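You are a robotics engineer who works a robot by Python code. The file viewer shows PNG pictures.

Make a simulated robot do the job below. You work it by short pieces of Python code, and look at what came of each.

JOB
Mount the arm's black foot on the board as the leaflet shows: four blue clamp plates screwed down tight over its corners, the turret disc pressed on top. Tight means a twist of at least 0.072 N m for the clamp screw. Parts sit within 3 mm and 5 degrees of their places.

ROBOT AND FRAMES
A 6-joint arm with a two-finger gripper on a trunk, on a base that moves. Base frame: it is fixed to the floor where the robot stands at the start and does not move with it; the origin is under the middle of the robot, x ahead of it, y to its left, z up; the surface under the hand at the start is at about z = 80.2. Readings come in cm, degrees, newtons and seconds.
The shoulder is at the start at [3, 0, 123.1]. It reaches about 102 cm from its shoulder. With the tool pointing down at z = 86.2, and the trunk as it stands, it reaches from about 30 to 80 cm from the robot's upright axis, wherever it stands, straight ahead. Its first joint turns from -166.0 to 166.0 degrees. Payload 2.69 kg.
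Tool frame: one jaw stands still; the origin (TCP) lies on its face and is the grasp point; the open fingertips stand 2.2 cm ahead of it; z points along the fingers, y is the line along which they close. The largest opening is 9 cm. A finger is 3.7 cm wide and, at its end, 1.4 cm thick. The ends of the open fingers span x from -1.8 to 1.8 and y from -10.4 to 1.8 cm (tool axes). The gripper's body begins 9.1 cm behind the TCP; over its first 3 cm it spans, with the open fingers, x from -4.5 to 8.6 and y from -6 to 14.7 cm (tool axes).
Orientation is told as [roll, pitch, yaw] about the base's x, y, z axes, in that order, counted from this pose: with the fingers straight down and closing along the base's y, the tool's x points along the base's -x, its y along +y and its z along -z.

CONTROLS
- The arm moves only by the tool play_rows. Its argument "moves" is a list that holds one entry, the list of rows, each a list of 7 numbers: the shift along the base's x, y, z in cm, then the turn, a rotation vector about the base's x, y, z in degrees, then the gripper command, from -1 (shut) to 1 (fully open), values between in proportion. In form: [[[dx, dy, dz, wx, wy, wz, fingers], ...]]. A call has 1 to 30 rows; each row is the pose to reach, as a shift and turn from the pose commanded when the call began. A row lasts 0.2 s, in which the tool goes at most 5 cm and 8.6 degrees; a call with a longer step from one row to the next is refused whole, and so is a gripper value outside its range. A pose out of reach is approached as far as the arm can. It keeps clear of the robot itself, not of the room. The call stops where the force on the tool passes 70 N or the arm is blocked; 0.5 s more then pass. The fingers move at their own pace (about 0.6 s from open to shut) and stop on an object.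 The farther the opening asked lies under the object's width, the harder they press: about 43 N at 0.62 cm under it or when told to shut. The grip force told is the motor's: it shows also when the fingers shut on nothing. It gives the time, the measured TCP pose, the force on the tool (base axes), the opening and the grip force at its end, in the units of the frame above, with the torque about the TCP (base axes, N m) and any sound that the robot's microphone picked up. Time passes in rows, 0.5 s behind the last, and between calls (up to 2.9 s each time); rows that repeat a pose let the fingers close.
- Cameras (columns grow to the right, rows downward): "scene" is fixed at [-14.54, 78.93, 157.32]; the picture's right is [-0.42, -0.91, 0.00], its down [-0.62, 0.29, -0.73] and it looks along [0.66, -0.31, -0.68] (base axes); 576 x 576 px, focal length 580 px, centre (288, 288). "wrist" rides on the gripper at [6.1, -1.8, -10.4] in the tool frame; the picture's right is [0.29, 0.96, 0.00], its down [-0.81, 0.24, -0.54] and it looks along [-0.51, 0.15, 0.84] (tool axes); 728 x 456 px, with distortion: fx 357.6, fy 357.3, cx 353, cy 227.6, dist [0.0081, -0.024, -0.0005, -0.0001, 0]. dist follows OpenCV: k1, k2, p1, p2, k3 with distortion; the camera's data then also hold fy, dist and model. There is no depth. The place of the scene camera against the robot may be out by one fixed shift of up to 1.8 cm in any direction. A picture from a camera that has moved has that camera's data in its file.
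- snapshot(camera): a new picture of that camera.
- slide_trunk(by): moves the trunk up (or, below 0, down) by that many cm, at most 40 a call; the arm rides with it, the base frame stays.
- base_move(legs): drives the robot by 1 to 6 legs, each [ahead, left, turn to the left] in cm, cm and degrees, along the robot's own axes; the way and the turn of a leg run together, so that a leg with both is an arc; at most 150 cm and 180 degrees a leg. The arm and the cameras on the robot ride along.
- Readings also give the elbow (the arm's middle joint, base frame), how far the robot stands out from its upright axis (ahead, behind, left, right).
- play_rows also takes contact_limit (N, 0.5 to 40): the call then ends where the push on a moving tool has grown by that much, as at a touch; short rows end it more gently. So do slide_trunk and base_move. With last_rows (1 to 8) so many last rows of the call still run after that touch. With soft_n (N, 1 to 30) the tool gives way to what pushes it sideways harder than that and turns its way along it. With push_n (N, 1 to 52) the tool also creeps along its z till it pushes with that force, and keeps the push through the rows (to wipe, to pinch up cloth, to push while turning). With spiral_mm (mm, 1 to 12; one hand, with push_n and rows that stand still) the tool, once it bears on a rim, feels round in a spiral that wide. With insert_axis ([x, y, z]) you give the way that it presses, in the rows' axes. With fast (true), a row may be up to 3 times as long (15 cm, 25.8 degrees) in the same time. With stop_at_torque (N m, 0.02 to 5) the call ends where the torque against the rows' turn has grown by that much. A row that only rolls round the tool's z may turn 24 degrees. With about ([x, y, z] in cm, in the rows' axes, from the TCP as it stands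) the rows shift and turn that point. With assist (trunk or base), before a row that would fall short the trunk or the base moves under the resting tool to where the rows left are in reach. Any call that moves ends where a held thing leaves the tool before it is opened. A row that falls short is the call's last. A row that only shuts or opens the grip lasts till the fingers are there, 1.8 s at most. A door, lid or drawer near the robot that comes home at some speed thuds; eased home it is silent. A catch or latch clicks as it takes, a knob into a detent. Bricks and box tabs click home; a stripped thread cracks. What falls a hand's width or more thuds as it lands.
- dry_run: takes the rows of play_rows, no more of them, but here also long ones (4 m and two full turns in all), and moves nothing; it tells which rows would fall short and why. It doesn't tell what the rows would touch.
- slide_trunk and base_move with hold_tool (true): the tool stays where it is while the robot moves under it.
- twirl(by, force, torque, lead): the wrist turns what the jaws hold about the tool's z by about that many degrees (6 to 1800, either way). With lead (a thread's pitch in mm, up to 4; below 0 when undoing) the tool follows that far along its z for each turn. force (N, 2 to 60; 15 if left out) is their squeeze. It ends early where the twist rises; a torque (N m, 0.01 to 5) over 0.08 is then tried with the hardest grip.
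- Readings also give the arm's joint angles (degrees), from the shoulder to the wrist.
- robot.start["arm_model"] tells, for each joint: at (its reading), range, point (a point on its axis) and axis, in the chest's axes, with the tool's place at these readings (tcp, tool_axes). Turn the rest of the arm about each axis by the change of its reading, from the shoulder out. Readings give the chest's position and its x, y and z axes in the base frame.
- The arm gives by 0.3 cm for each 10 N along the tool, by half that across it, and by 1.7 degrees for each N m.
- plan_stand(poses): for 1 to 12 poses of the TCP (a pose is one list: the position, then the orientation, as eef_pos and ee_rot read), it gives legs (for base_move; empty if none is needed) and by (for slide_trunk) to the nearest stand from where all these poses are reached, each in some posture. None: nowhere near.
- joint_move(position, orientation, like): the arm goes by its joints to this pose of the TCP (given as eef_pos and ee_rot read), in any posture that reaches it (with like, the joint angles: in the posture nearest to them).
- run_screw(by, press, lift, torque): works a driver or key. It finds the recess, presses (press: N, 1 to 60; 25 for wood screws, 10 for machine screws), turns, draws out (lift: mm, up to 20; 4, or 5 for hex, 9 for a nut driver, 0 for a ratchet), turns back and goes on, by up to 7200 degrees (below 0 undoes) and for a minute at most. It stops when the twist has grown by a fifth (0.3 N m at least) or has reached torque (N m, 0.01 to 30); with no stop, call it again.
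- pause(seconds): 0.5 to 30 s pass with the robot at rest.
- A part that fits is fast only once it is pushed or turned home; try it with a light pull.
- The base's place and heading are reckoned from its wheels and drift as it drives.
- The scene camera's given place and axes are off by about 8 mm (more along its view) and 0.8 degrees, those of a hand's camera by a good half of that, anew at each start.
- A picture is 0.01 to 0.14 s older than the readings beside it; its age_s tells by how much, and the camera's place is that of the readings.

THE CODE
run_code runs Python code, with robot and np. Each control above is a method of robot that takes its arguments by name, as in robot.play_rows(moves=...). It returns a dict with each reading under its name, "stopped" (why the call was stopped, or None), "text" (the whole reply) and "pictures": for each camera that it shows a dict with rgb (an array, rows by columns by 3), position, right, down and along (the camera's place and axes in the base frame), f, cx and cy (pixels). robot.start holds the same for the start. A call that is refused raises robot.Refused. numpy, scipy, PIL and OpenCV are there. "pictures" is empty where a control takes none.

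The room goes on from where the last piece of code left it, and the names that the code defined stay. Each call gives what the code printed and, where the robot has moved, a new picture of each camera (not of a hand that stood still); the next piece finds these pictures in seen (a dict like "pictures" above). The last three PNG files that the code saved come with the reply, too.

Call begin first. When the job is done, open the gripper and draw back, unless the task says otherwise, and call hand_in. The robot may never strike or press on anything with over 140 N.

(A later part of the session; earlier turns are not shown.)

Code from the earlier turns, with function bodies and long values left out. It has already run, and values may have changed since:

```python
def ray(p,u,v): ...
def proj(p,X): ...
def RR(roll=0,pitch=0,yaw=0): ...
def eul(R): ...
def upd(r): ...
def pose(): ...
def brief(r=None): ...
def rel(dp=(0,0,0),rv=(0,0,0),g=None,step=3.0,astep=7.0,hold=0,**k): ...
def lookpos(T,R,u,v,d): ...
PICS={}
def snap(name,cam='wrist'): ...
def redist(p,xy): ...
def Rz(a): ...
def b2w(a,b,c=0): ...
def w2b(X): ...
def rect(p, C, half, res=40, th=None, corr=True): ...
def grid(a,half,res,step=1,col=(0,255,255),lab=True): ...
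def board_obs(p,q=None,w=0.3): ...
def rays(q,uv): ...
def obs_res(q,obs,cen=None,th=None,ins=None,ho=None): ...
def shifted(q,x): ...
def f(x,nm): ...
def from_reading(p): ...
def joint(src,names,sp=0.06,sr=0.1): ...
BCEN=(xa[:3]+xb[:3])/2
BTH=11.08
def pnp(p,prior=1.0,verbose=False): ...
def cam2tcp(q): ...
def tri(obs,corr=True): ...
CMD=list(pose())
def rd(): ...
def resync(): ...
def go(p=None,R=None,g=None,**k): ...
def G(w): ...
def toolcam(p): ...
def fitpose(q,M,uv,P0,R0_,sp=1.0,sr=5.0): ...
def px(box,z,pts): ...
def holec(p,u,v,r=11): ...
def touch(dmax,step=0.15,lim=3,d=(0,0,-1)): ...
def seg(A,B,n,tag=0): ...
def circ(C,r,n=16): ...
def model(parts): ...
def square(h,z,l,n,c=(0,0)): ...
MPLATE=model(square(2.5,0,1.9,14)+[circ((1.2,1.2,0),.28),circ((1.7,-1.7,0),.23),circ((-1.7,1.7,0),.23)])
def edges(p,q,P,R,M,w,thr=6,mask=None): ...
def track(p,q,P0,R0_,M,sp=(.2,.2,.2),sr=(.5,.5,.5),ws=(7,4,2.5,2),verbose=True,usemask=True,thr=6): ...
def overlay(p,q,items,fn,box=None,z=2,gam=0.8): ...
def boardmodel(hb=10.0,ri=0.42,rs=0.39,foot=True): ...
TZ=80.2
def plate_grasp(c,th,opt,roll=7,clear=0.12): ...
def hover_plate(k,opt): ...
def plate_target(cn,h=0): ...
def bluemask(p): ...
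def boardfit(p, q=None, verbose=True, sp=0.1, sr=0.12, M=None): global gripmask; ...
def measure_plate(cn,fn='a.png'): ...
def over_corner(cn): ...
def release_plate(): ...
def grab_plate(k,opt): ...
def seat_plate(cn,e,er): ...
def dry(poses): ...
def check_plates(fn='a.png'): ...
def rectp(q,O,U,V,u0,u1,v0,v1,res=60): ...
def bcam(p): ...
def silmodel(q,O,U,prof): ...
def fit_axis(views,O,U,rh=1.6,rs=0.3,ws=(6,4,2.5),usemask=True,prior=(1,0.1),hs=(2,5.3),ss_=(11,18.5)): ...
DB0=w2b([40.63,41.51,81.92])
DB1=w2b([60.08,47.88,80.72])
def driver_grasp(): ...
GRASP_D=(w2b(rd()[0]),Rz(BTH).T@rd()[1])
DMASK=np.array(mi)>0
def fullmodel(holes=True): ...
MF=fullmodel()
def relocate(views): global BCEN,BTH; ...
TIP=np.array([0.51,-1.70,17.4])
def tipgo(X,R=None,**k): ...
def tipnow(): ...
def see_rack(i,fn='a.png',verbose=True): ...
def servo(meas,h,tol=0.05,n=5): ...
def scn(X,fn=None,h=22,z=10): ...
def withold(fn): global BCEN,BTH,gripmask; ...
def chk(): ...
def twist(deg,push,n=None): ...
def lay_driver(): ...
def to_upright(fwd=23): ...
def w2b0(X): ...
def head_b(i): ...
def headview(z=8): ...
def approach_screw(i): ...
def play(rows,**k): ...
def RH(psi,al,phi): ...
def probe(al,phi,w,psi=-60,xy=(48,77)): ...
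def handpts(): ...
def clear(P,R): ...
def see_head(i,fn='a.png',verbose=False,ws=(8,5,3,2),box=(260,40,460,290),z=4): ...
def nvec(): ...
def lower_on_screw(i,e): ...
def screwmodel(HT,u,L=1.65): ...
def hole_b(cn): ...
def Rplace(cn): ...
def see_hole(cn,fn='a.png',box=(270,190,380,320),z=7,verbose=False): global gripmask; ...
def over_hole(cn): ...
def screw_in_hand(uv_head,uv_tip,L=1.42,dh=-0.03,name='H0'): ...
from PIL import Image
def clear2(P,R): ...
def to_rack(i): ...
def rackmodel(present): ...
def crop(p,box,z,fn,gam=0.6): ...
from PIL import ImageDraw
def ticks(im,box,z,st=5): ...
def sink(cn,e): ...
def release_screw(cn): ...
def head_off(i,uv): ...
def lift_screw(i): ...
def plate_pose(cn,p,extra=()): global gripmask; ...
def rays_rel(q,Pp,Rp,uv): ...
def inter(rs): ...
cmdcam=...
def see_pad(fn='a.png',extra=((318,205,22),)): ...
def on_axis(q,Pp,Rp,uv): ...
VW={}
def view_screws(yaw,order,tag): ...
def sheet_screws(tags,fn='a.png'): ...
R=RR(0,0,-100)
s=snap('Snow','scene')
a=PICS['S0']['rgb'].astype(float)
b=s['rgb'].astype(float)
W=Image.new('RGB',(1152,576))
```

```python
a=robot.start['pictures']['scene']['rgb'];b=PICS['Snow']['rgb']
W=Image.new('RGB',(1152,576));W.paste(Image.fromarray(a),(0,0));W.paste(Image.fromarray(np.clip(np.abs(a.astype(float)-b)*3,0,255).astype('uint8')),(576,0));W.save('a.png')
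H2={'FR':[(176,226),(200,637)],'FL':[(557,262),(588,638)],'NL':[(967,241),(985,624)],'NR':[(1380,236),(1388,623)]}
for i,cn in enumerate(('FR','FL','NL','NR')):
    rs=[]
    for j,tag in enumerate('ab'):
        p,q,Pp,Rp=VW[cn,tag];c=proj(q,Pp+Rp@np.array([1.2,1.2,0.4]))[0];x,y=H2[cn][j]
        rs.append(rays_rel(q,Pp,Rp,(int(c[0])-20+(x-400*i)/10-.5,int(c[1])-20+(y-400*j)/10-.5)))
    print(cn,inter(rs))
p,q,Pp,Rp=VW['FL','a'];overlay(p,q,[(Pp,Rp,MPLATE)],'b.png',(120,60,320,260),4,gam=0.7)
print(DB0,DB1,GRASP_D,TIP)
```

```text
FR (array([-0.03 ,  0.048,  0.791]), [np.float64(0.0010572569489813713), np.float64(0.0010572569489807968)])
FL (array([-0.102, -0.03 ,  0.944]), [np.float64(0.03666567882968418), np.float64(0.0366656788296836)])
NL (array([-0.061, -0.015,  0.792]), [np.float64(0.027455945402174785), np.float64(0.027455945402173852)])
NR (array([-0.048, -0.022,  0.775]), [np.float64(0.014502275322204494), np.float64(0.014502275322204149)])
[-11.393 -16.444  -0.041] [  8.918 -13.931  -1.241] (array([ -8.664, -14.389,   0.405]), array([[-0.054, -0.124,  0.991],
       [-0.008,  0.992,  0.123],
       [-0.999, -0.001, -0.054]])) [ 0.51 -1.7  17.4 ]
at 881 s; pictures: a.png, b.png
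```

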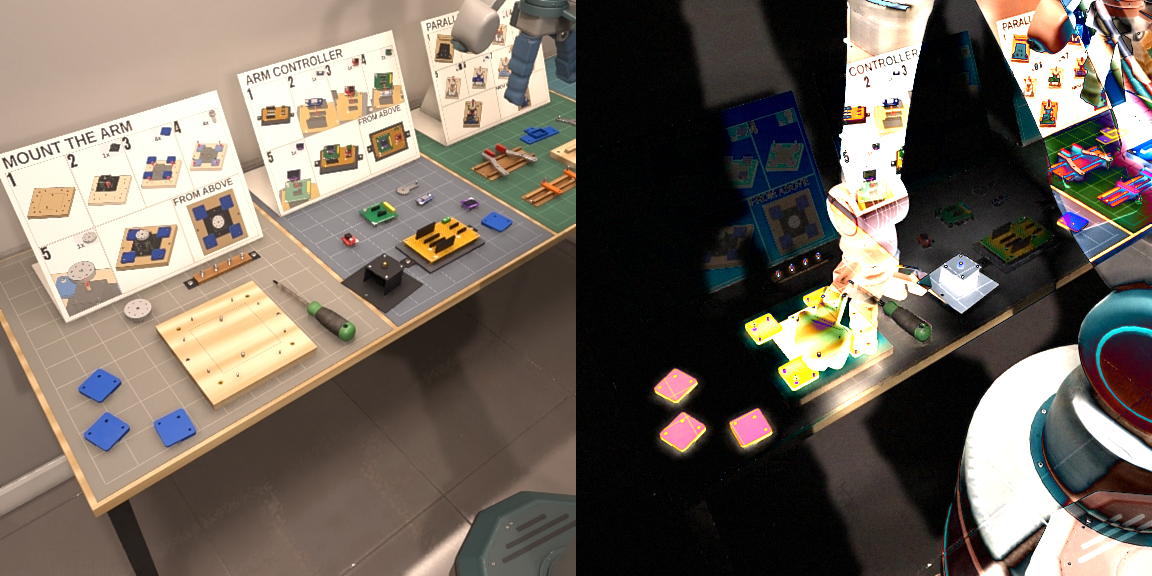

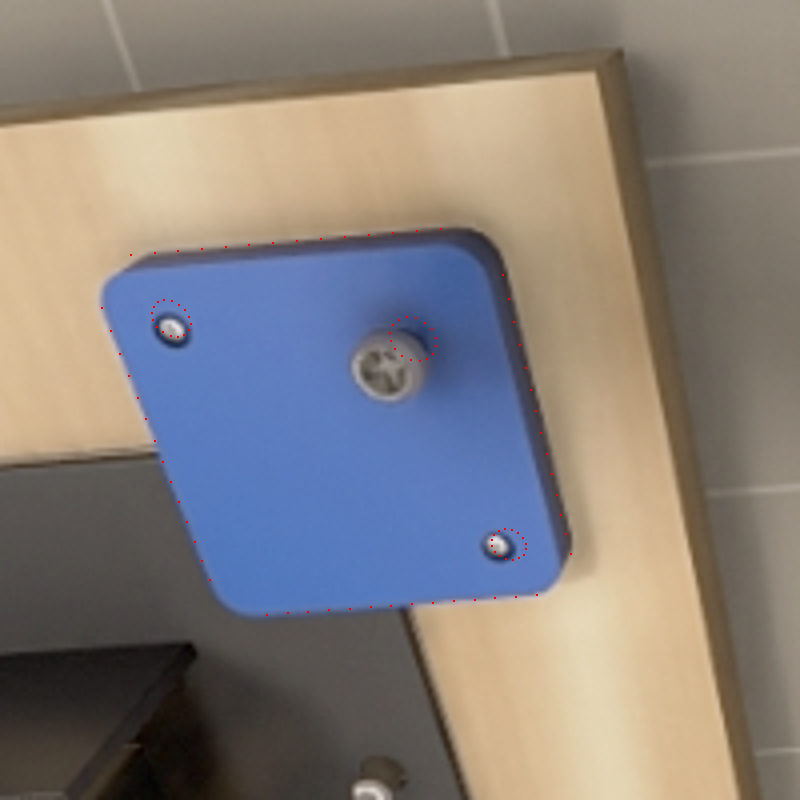

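```python
r=go([37,52,99],RR(0,0,BTH),step=2)
R=RR(0,0,BTH);P=lookpos(b2w(-2,-15,0),R,225,160,30);print(P,clear(P,R))
r=go(P,R,step=2,hold=2);p=snap('dv');q=cmdcam(p)
Pb,Rb=track(p,q,BCEN,Rz(BTH),MF,sp=(.3,.3,.15),sr=(.15,.15,.5),ws=(6,3,2));print(Pb,BCEN)
def drv_model(D0,D1):
    U=(D1-D0)/np.linalg.norm(D1-D0);V=np.cross([0,0,1.],U);V/=np.linalg.norm(V)
    return model([seg(D0,D1,60),seg(D0-V*1.7,D0+V*1.7,8),seg(D1-V*.5,D1+V*.5,6)])
overlay(p,q,[(Pb,Rb,MF),(Pb,Rb,drv_model(DB0,DB1))],'a.png',(130,0,400,330),4,gam=0.7)
```

```text
[41.229 51.645 97.784] leaflet 33.8 tower 14.2 board+plates 17.1 disc 31.2 driver 16.5 mat 19.6
track n 302 med 0.19 d [ 0.06   0.019  0.053 -0.084  0.059  0.066] sig [0.006 0.004 0.01  0.068 0.071 0.032]
[48.615 60.007 81.938] [48.56  59.977 81.885]
at 884 s; pictures: scene, wrist, a.png
```

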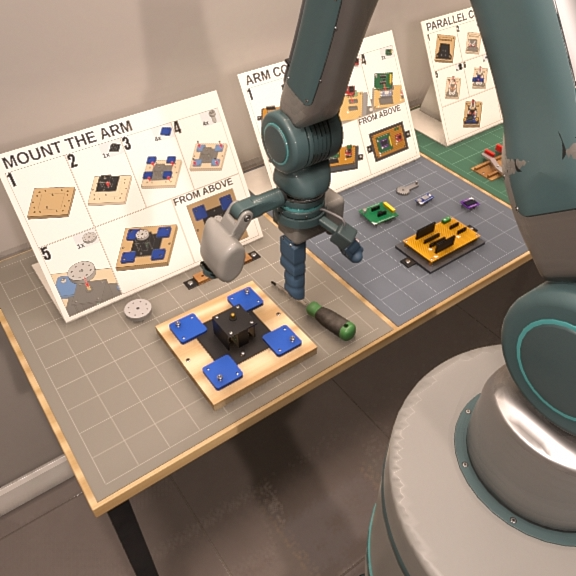

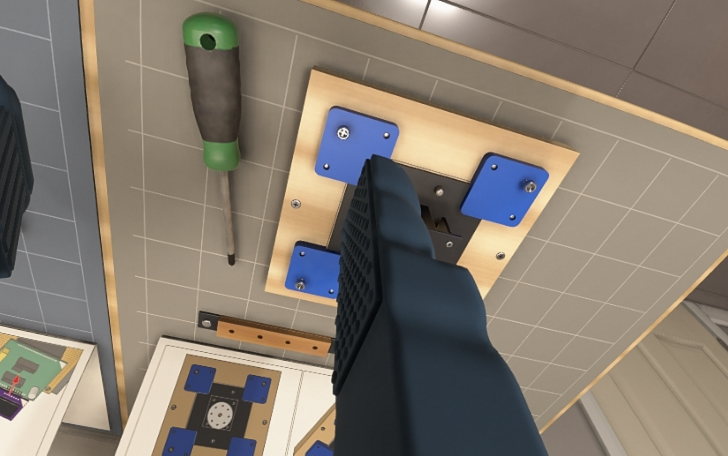

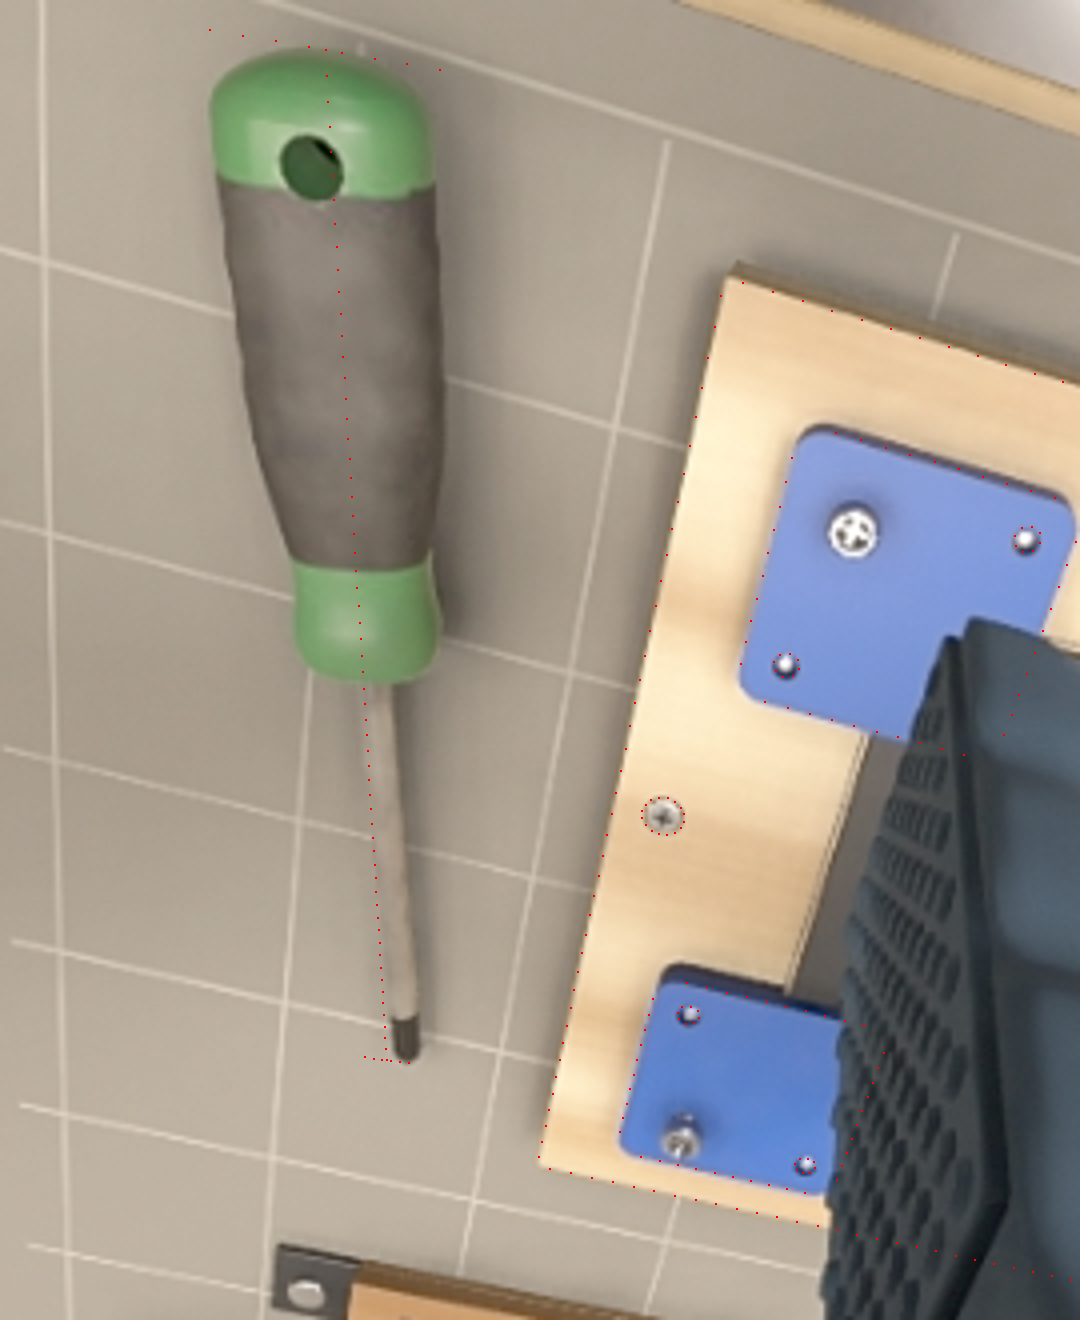

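```python
def onb(uv,c):
    o,d=ray(q,*uv);o=Rb.T@(o-Pb);d=Rb.T@d;return o+d*(c-o[2])/d[2]
T1=onb((231.5,264.7),-1.241);A1=onb((130+322.5/4-.5,150/4-.5),-0.12);A2=onb((130+367/4-.5,620/4-.5),-0.62);print(T1,A1,A2)
DB0_orig,DB1_orig=DB0.copy(),DB1.copy()
U=(T1-A1)/np.linalg.norm(T1-A1);DB1=T1;DB0=T1-U*np.linalg.norm(DB1_orig-DB0_orig);print(DB0,DB1,DB0_orig,DB1_orig)
r=go([34,48,114],RR(0,0,11),step=2.5)
r=upd(robot.base_move(legs=[[-22,0,0]]));resync();brief();print(r['robot x, y, heading'],r['joint angles'])
V1=(lookpos(b2w(0,0,0.8),RR(0,0,BTH),235,170,32),RR(0,0,BTH));V2=(lookpos(b2w(0,0,0.8),RR(0,-15,BTH+25),235,170,33),RR(0,-15,BTH+25));print(V1[0],V2[0]);dry([V1,V2])
```

```text
[  8.79  -13.461  -1.241] [-10.005 -16.41   -0.12 ] [ -2.178 -15.178  -0.62 ]
[-11.429 -16.633  -0.035] [  8.79  -13.461  -1.241] [-11.393 -16.444  -0.041] [  8.918 -13.931  -1.241]
t 887.6 pos [11.98, 44.03, 114.04] rot [-0.1, -0.2, 11.2] F [-0.6, 0.5, -0.1] T [0.05, -0.04, 0.03] w 9.0 gf 0.0 stop None []
[-23.9, 39.23, 10.7] [3.8, 1.9, 0.0, 137.3, -0.1, 40.6, -4.1]
[ 38.925  65.979 100.242] [33.21  58.586 98.228]
every row is in reach
at 888 s; pictures: scene, wrist
```

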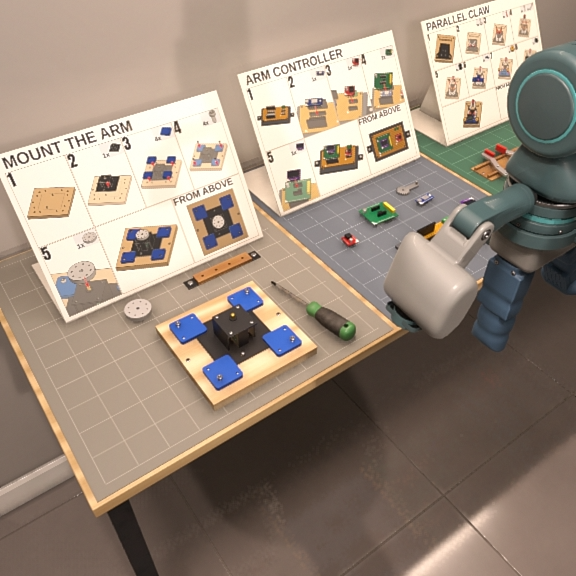

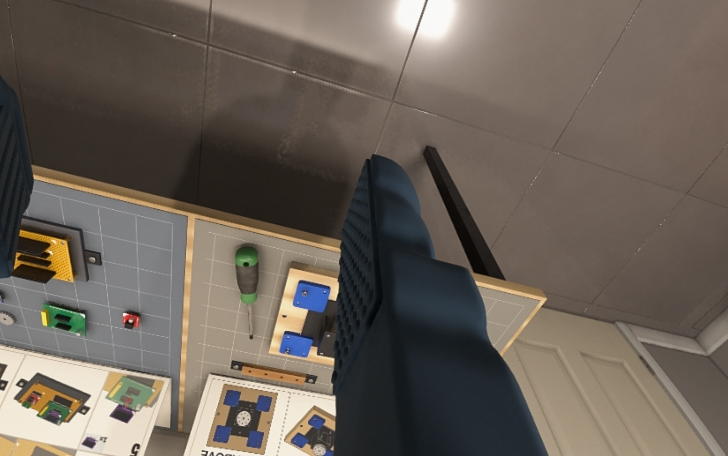

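```python
relocate([V1,V2])
r=go([40,43,114],RR(0,-18,3.5),astep=5);print(r['joint angles'])
r=upd(robot.joint_move(position=[40,43,114],orientation=[0,-62,3.5],like=[7.5,26,0,129,0,-38,0]));resync();brief();print(r['joint angles'])
Pd,Rd,Ud=driver_grasp();print(Pd,eul(Rd))
dry([(Pd-7*Ud+[0,0,22],Rd),(Pd-7*Ud+[0,0,10],Rd),(Pd-7*Ud+[0,0,0.2],Rd),(Pd+[0,0,-0.2],Rd)])
```

```text
track n 394 med 0.17 d [ 0.041  0.241  0.07  -0.013 -0.095  0.242] sig [0.006 0.004 0.01  0.057 0.053 0.027]
[48.554 60.221 81.955 11.46 ]
track n 378 med 0.20 d [ 0.024  0.204  0.085 -0.075  0.092  0.122] sig [0.011 0.004 0.011 0.047 0.045 0.03 ]
[48.544 60.182 81.97  11.341]
[48.549 60.202 81.963] 11.400566396718858
[8.0, 26.4, 0.0, 103.3, 0.2, 32.0, -0.8]
t 896.7 pos [39.96, 43.05, 113.92] rot [0.2, -62.1, 3.3] F [-0.2, 0.2, 0.5] T [-0.03, 0.02, 0.01] w 9.0 gf 0.1 stop None []
[8.5, 25.4, 0.0, 131.2, -1.7, -38.9, 0.8]
[42.893 44.447 82.3  ] [ -0.    -86.628  20.316]
every row is in reach
at 897 s; pictures: scene, wrist, a.png
```

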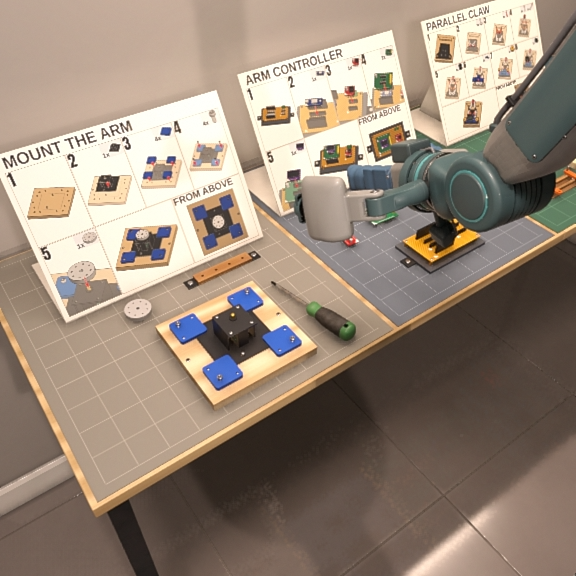

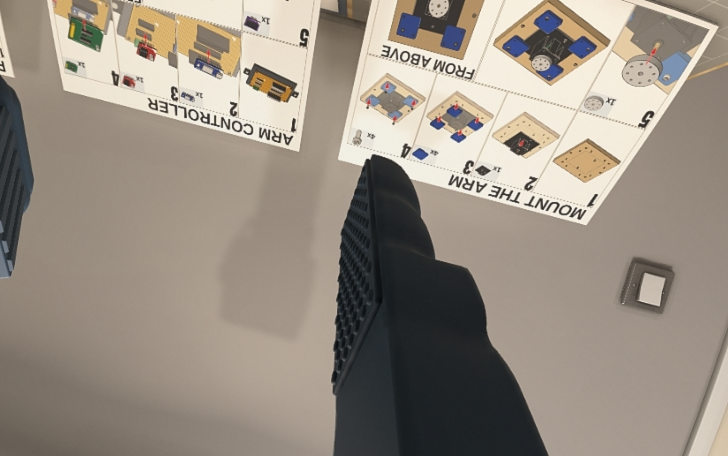

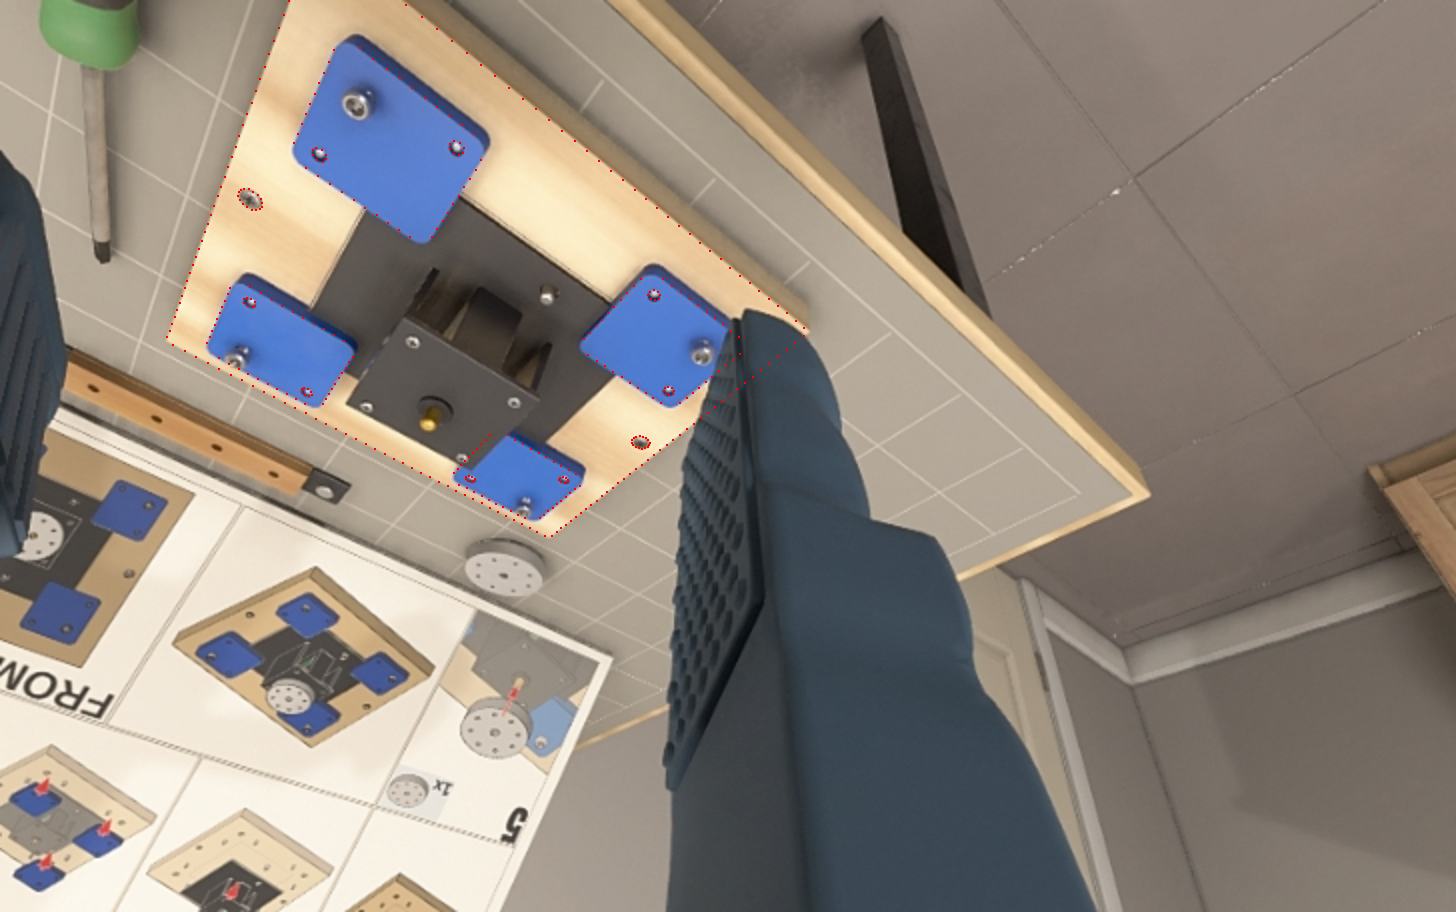

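```python
crop(seen['wrist'],(340,0,728,170),4,None,gam=1).rotate(180).save('b.png')
r=go(Pd-7*Ud+[0,0,22],Rd,g=G(4.8),astep=5);print(r['joint angles'])
r=go(Pd-7*Ud+[0,0,4],Rd,step=2)
r=go(Pd-7*Ud+[0,0,0.2],Rd,step=0.5,contact_limit=3,hold=1);brief();print(r['joint angles'])
p=snap('dg');q=cmdcam(p)
overlay(p,q,[(BCEN,Rz(BTH),MF),(BCEN,Rz(BTH),drv_model(DB0,DB1))],'a.png',(150,0,550,300),3,gam=0.7)
```

```text
[21.0, 53.6, 0.0, 132.5, -30.2, -92.0, -3.1]
t 903.9 pos [36.5, 42.09, 82.87] rot [1.5, -86.6, 19.0] F [0.8, -0.8, -0.2] T [-0.01, -0.03, 0.01] w 4.75 gf 0.1 stop None []
[21.2, 86.3, 0.0, 108.1, -31.3, -99.1, -7.4]
at 904 s; pictures: scene, wrist, b.png, a.png
```

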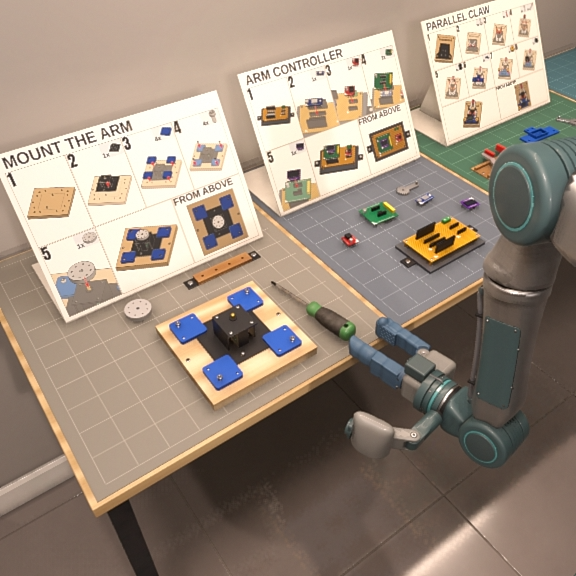

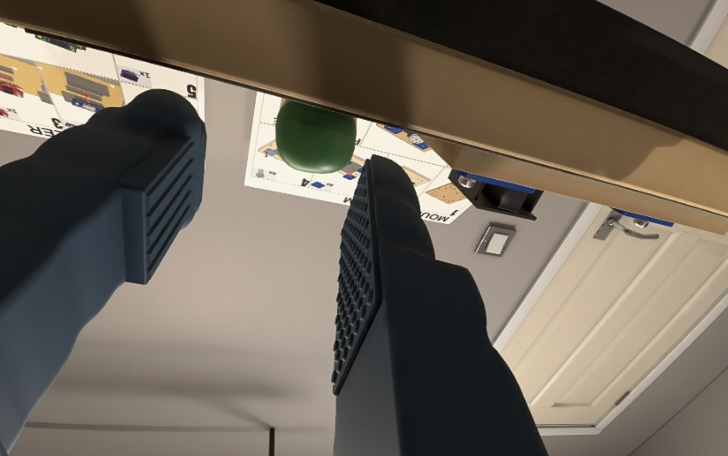

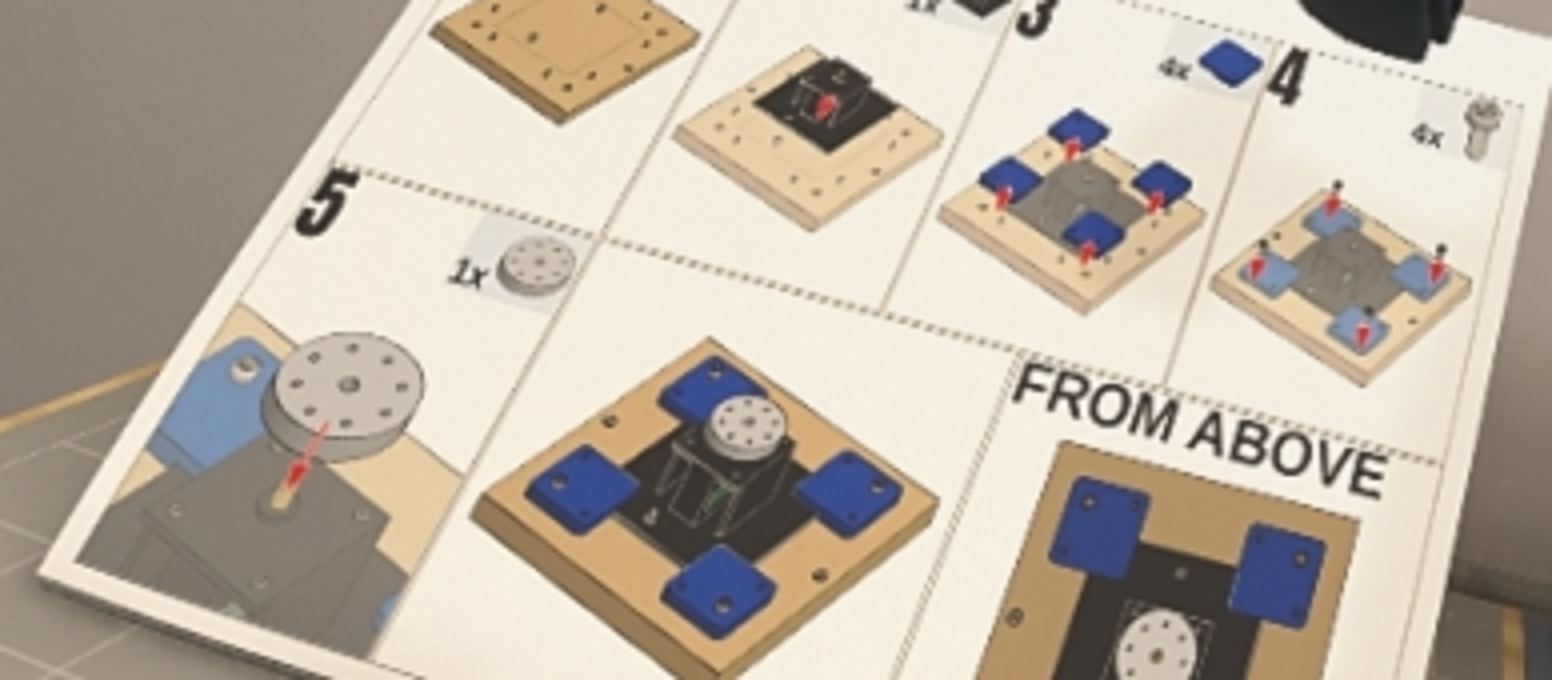

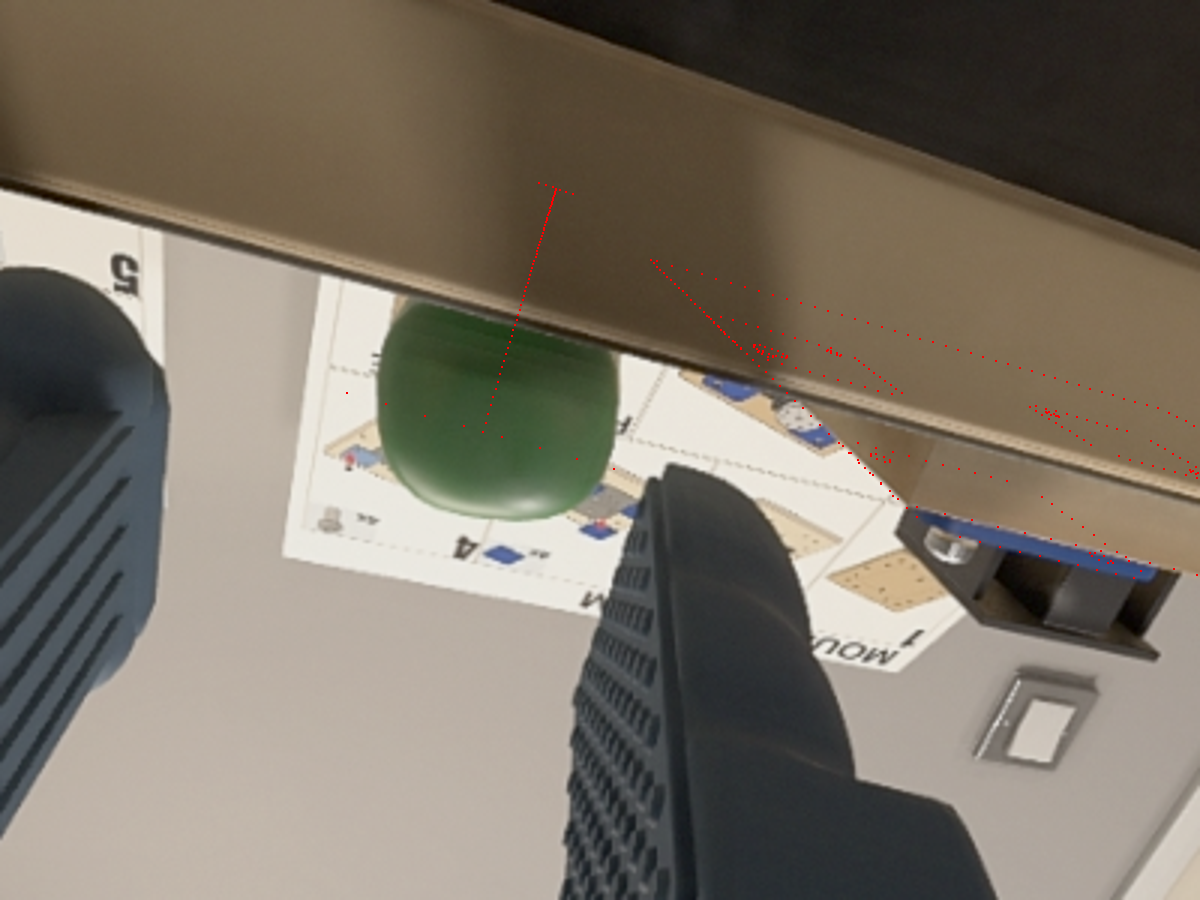

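```python
r=go(Pd+[0,0,0.2],Rd,step=0.4,contact_limit=3,hold=1);brief()
if not r['stopped']:
    r=rel([0,0,-0.7],step=0.1,contact_limit=2.5);brief();print(w2b(rd()[0]),GRASP_D[0])
```

```text
t 907.9 pos [43.13, 44.48, 82.64] rot [1.4, -86.5, 19.2] F [-1.0, -0.2, -0.5] T [-0.02, 0.01, 0.0] w 4.75 gf 0.2 stop None []
STOP stopped in row 7: the force on the tool changed by as much as was asked; the commanded pose now lies on the row's line, as far along as the tool got
t 910.0 pos [42.9, 44.47, 82.01] rot [0.9, -86.7, 19.6] F [0.3, -0.2, 0.1] T [-0.03, -0.07, 0.04] w 4.75 gf 0.1 stop stopped in row 7: the force on the tool changed by as much as was asked; the commanded pose now lies on the row's line, as far along as the tool got []
[ -8.647 -14.305   0.047] [ -8.664 -14.389   0.405]
at 910 s; pictures: scene, wrist
```

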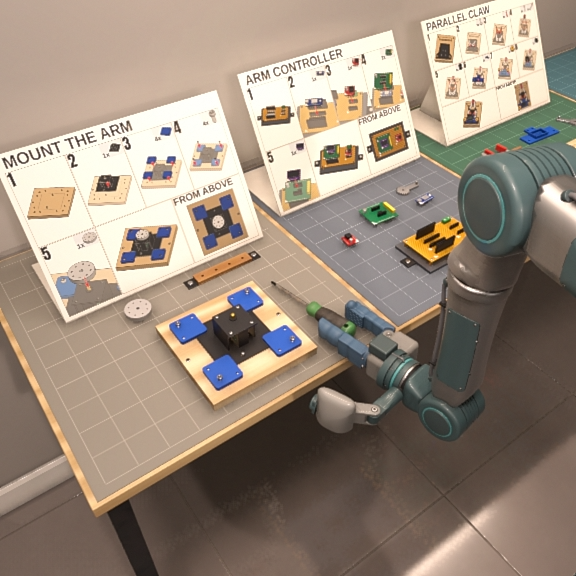

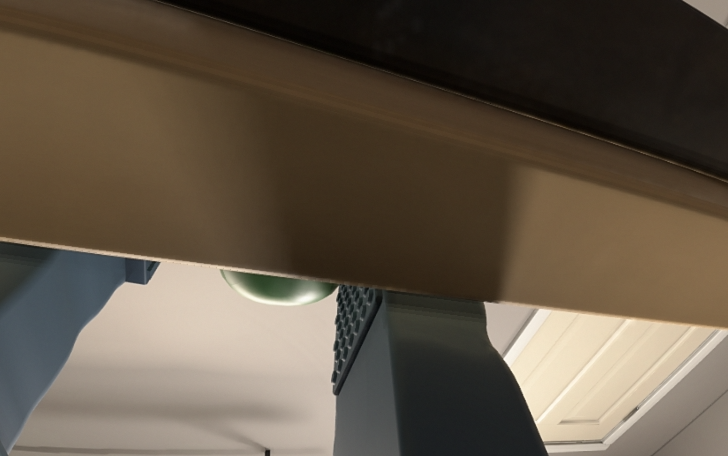

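```python
r=rel(-Rd[:,1]*0.2+[0,0,0.06],step=0.1,hold=1);brief()
for w in(3.9,3.4,3.0):r=rel(g=G(w),hold=3);brief()
r=rel(g=-1,hold=4);brief()
GRASP_D0=GRASP_D;Pn,Rn=rd();GRASP_D=(w2b(Pn),Rz(BTH).T@Rn);print(GRASP_D)
r=rel([0,0,2],step=0.3,contact_limit=6,hold=2);brief()
```

```text
t 910.8 pos [42.92, 44.3, 82.18] rot [1.5, -86.6, 19.1] F [-0.5, -0.4, -0.1] T [-0.01, -0.02, 0.0] w 4.75 gf 0.1 stop None []
t 912.0 pos [42.98, 44.27, 82.28] rot [2.2, -86.5, 17.7] F [0.1, 0.7, 0.9] T [0.01, 0.0, 0.0] w 3.85 gf 0.1 stop None [('mean force', [0.04, 0.01, 0.01])]
t 913.2 pos [42.99, 44.26, 82.23] rot [3.1, -86.4, 16.8] F [0.2, 0.3, -0.3] T [0.0, 0.01, 0.04] w 3.35 gf 0.4 stop None [('mean force', [-0.04, 0.36, 0.09])]
t 914.4 pos [43.01, 44.25, 82.27] rot [-1.9, -86.7, 22.0] F [0.5, 0.4, 0.3] T [0.02, -0.01, 0.0] w 3.3 gf 21.4 stop None [('mean force', [0.43, -0.02, 0.0])]
t 915.8 pos [43.02, 44.24, 82.26] rot [-2.0, -86.9, 21.9] F [-0.3, -0.8, 1.3] T [0.02, -0.06, 0.01] w 3.24 gf 41.0 stop None [('mean force', [-0.12, 0.17, 0.84])]
(array([ -8.575, -14.554,   0.297]), array([[-0.053, -0.148,  0.988],
       [-0.01 ,  0.989,  0.148],
       [-0.999, -0.002, -0.054]]))
t 917.8 pos [42.94, 44.2, 84.02] rot [-0.6, -86.7, 20.6] F [0.0, -0.1, -1.1] T [0.0, 0.08, 0.02] w 3.24 gf 41.2 stop None [('mean force', [-0.02, 0.18, -1.03])]
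at 918 s; pictures: scene, wrist
```

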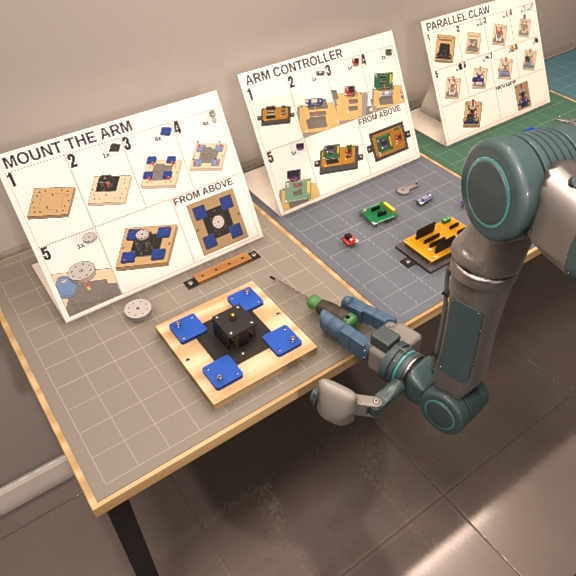

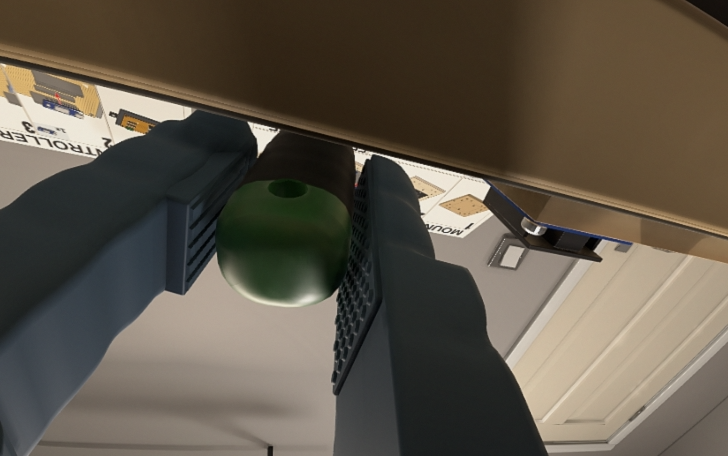

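```python
r=rel([0,0,12]-0.8*Ud,step=0.5,contact_limit=6);brief()
if not r['stopped']:
    to_upright(fwd=22)
    gripmask=lambda p:DMASK
    p=snap('D2');crop(p,(280,40,400,140),8,'a.png',gam=0.8)
    print([k for k in PICS])
```

```text
t 923.3 pos [42.14, 44.0, 96.3] rot [-0.2, -86.7, 20.4] F [1.0, -0.6, -0.3] T [-0.01, 0.01, 0.02] w 3.24 gf 41.5 stop None []
t 933.1 pos [55.66, 52.67, 113.86] rot [-0.2, 0.1, 11.1] F [0.9, 0.4, -1.1] T [0.0, 0.01, 0.0] w 3.18 gf 40.9 stop None []
[-1.94, 43.62, 11.3] [2.2, 27.8, 0.0, 98.9, -0.3, 53.2, -2.1]
['L1', 'L2', 'L3', 'B0', 'B1', 'B2', 'B3', 'B4', 'B5', 'B6', 'B7', 'B8', 'B9', 'B10', 't', 'F0', 'F1', 'F2', 'F3', 'g', 'G1', 'G0.12', 'G-0.8', 'G-1', 'gs1', 'gs0.12', 'gs-0.3', 'gs-0.8', 'gs-1', 'F4', 'F5', 'F6', 'F7', 'F8', 'F9', 'F10', 'P0', 'P1', 'P2', 'P3', 'h', 'held', 'm', 'D0', 'chk', 'S0', 'S1', 'S2', 'D1', 'D2', 'D3', 'loc', 'DG0', 'sc', 'DG1', 'DG2', 'DG3', 'R0', 'r', 'hv', 'H0', 'hh', 'o0', 'o1', 'o2', 'o3', 'n0', 'n1', 'pp', 'v_NR_a', 'v_FR_a', 'v_FL_a', 'v_NL_a', 'v_NL_b', 'v_FL_b', 'v_FR_b', 'v_NR_b', 'Snow', 'dv', 'dg']
at 933 s; pictures: scene, wrist, a.png
```

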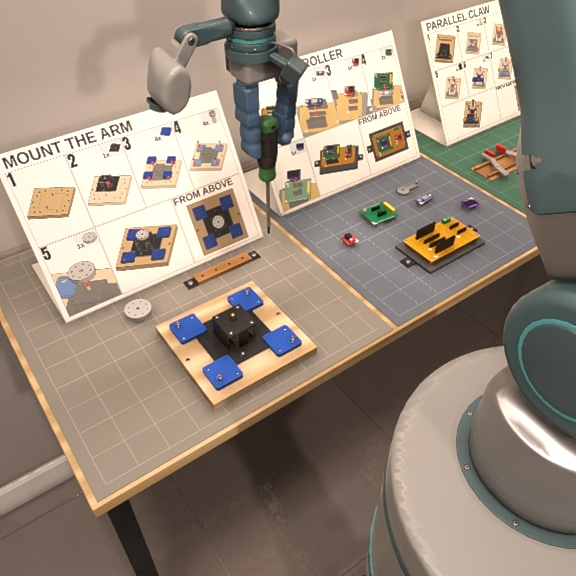

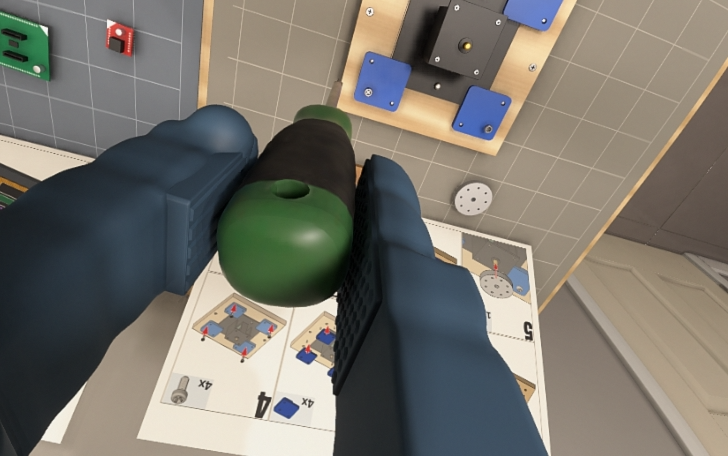

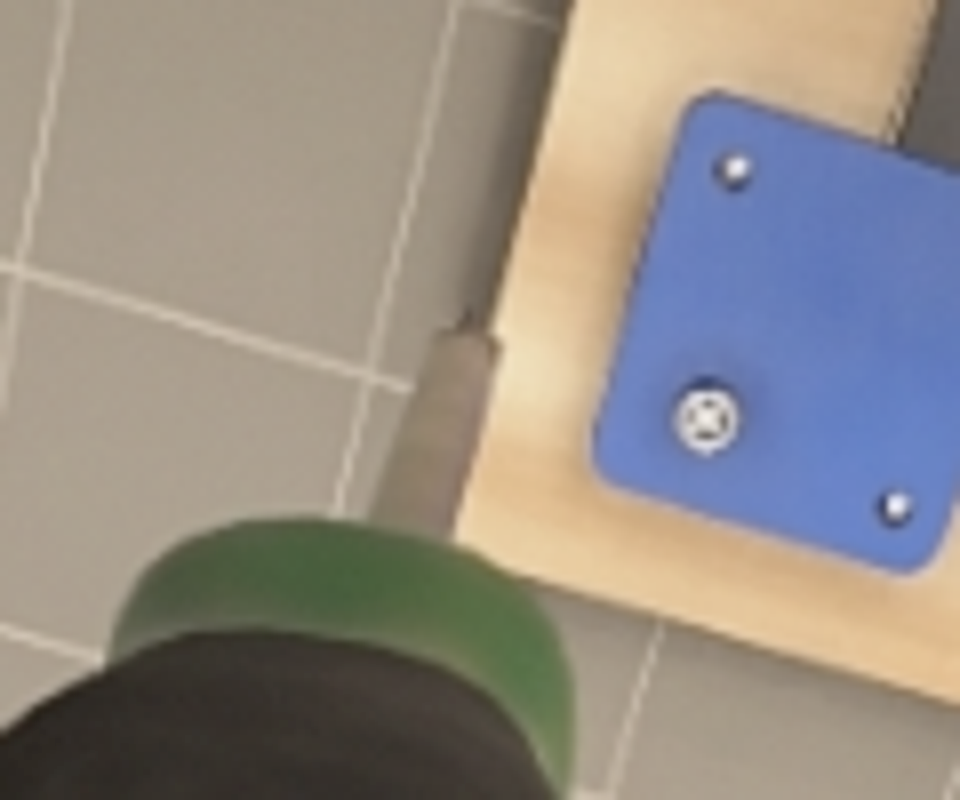

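```python
T=toolcam(PICS['D2']);print(proj(T,TIP))
m=Image.new('L',(728,456),0);ImageDraw.Draw(m).polygon([(329,72),(348,74),(345,104),(358,115),(362,150),(290,110),(322,100)],fill=1)
DMASK=DMASK|np.array(m,bool)
a=PICS['D2']['rgb'].copy();a[DMASK]=a[DMASK]//2+np.array([100,0,0],'uint8');Image.fromarray(a).save('b.png')
Va=(np.array([50.5,72,110]),RR(0,0,BTH));Vb=(np.array([46,47,110]),RR(0,0,BTH))
for V in(Va,Vb):print(clear(*V))
relocate([Va,Vb])
```

```text
[[331.58   81.602]]
leaflet 28.6 tower 25.1 board+plates 29.2 disc 31.4 driver 35.3 mat 31.7
leaflet 36.7 tower 26.8 board+plates 29.9 disc 40.2 driver 28.4 mat 31.7
track n 164 med 0.27 d [ 0.3    0.144 -0.053 -0.032  0.141  0.129] sig [0.011 0.011 0.038 0.123 0.137 0.067]
[48.814 60.402 81.91  11.529]
track n 317 med 0.17 d [ 0.251  0.174 -0.045 -0.03   0.119  0.087] sig [0.006 0.011 0.027 0.105 0.084 0.037]
[48.76  60.422 81.917 11.487]
[48.787 60.412 81.914] 11.508329650138373
at 939 s; pictures: scene, wrist, b.png, a.png
```

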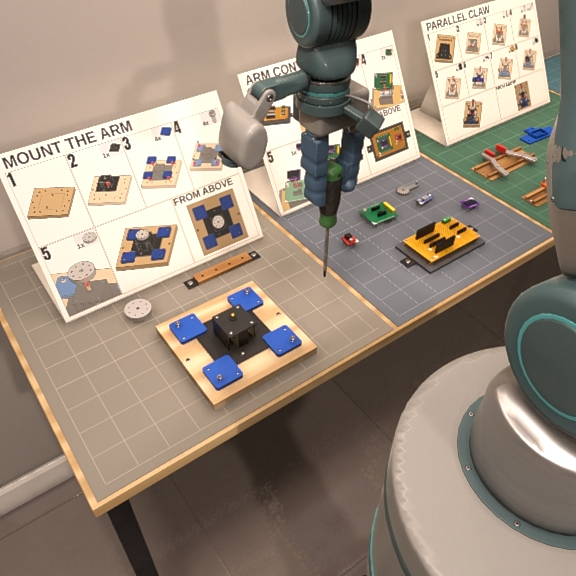

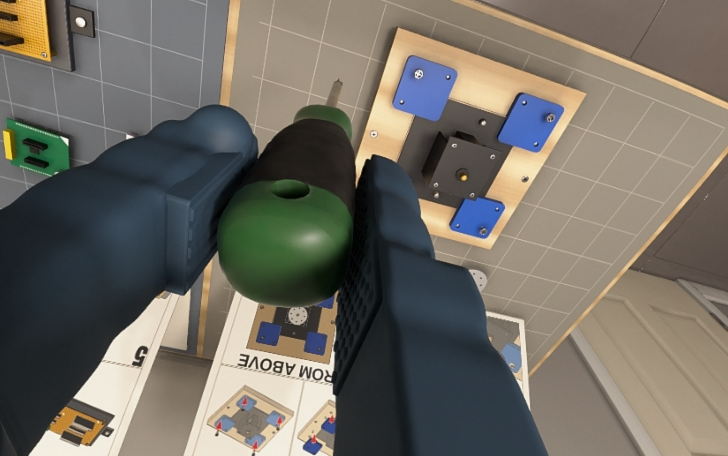

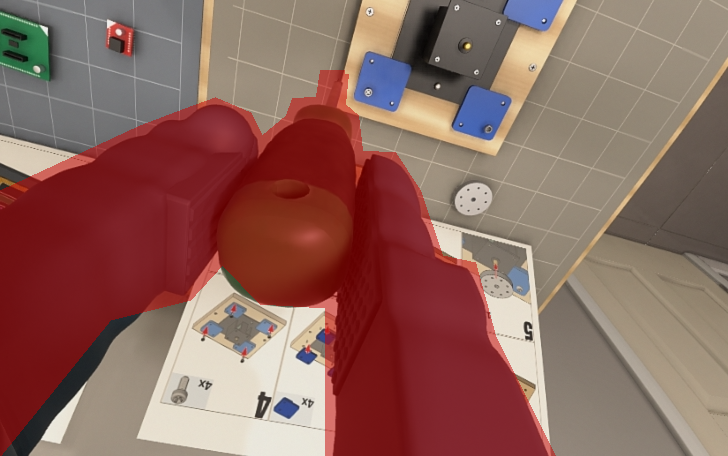

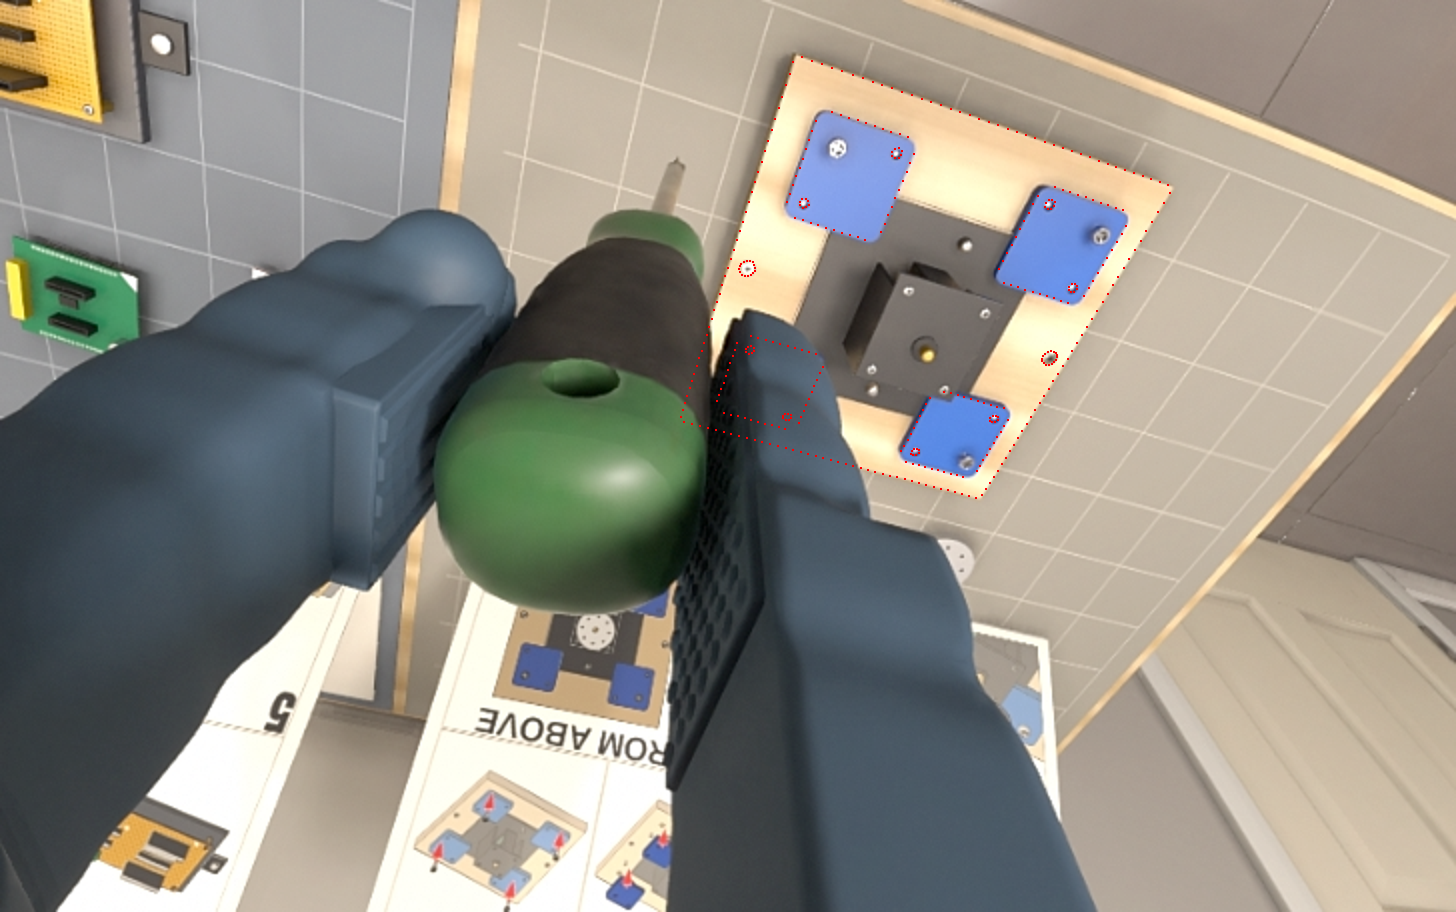

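```python
p=snap('D4');bx=(318,68,358,108)
W=Image.new('RGB',(1600,800));W.paste(ticks(crop(PICS['DG3'],bx,20,None,0.8),bx,20,st=2),(0,0));W.paste(ticks(crop(p,bx,20,None,0.8),bx,20,st=2),(800,0));W.save('a.png')
TIP=np.array([0.55,-1.2,17.4])
X=b2w(-2,-15,0);X[2]=TZ+1.2
r=tipgo(X+[0,0,4],RR(0,0,BTH),step=1.5);r=tipgo(X,step=0.5,contact_limit=3)
r=touch(1.8,step=0.1,lim=2);brief();print('tip z',tipnow(),CMD[0][2]-TZ,rd()[0][2]-TZ)
```

```text
STOP stopped in row 15: the force on the tool changed by as much as was asked; the commanded pose now lies on the row's line, as far along as the tool got
t 945.9 pos [50.18, 46.55, 97.55] rot [-0.1, 0.1, 11.4] F [0.5, 0.6, 1.7] T [-0.07, 0.03, 0.0] w 3.18 gf 40.8 stop stopped in row 15: the force on the tool changed by as much as was asked; the commanded pose now lies on the row's line, as far along as the tool got []
tip z [49.854 45.229 80.153] 17.349999999999994 17.349999999999994
at 946 s; pictures: scene, wrist, a.png
```

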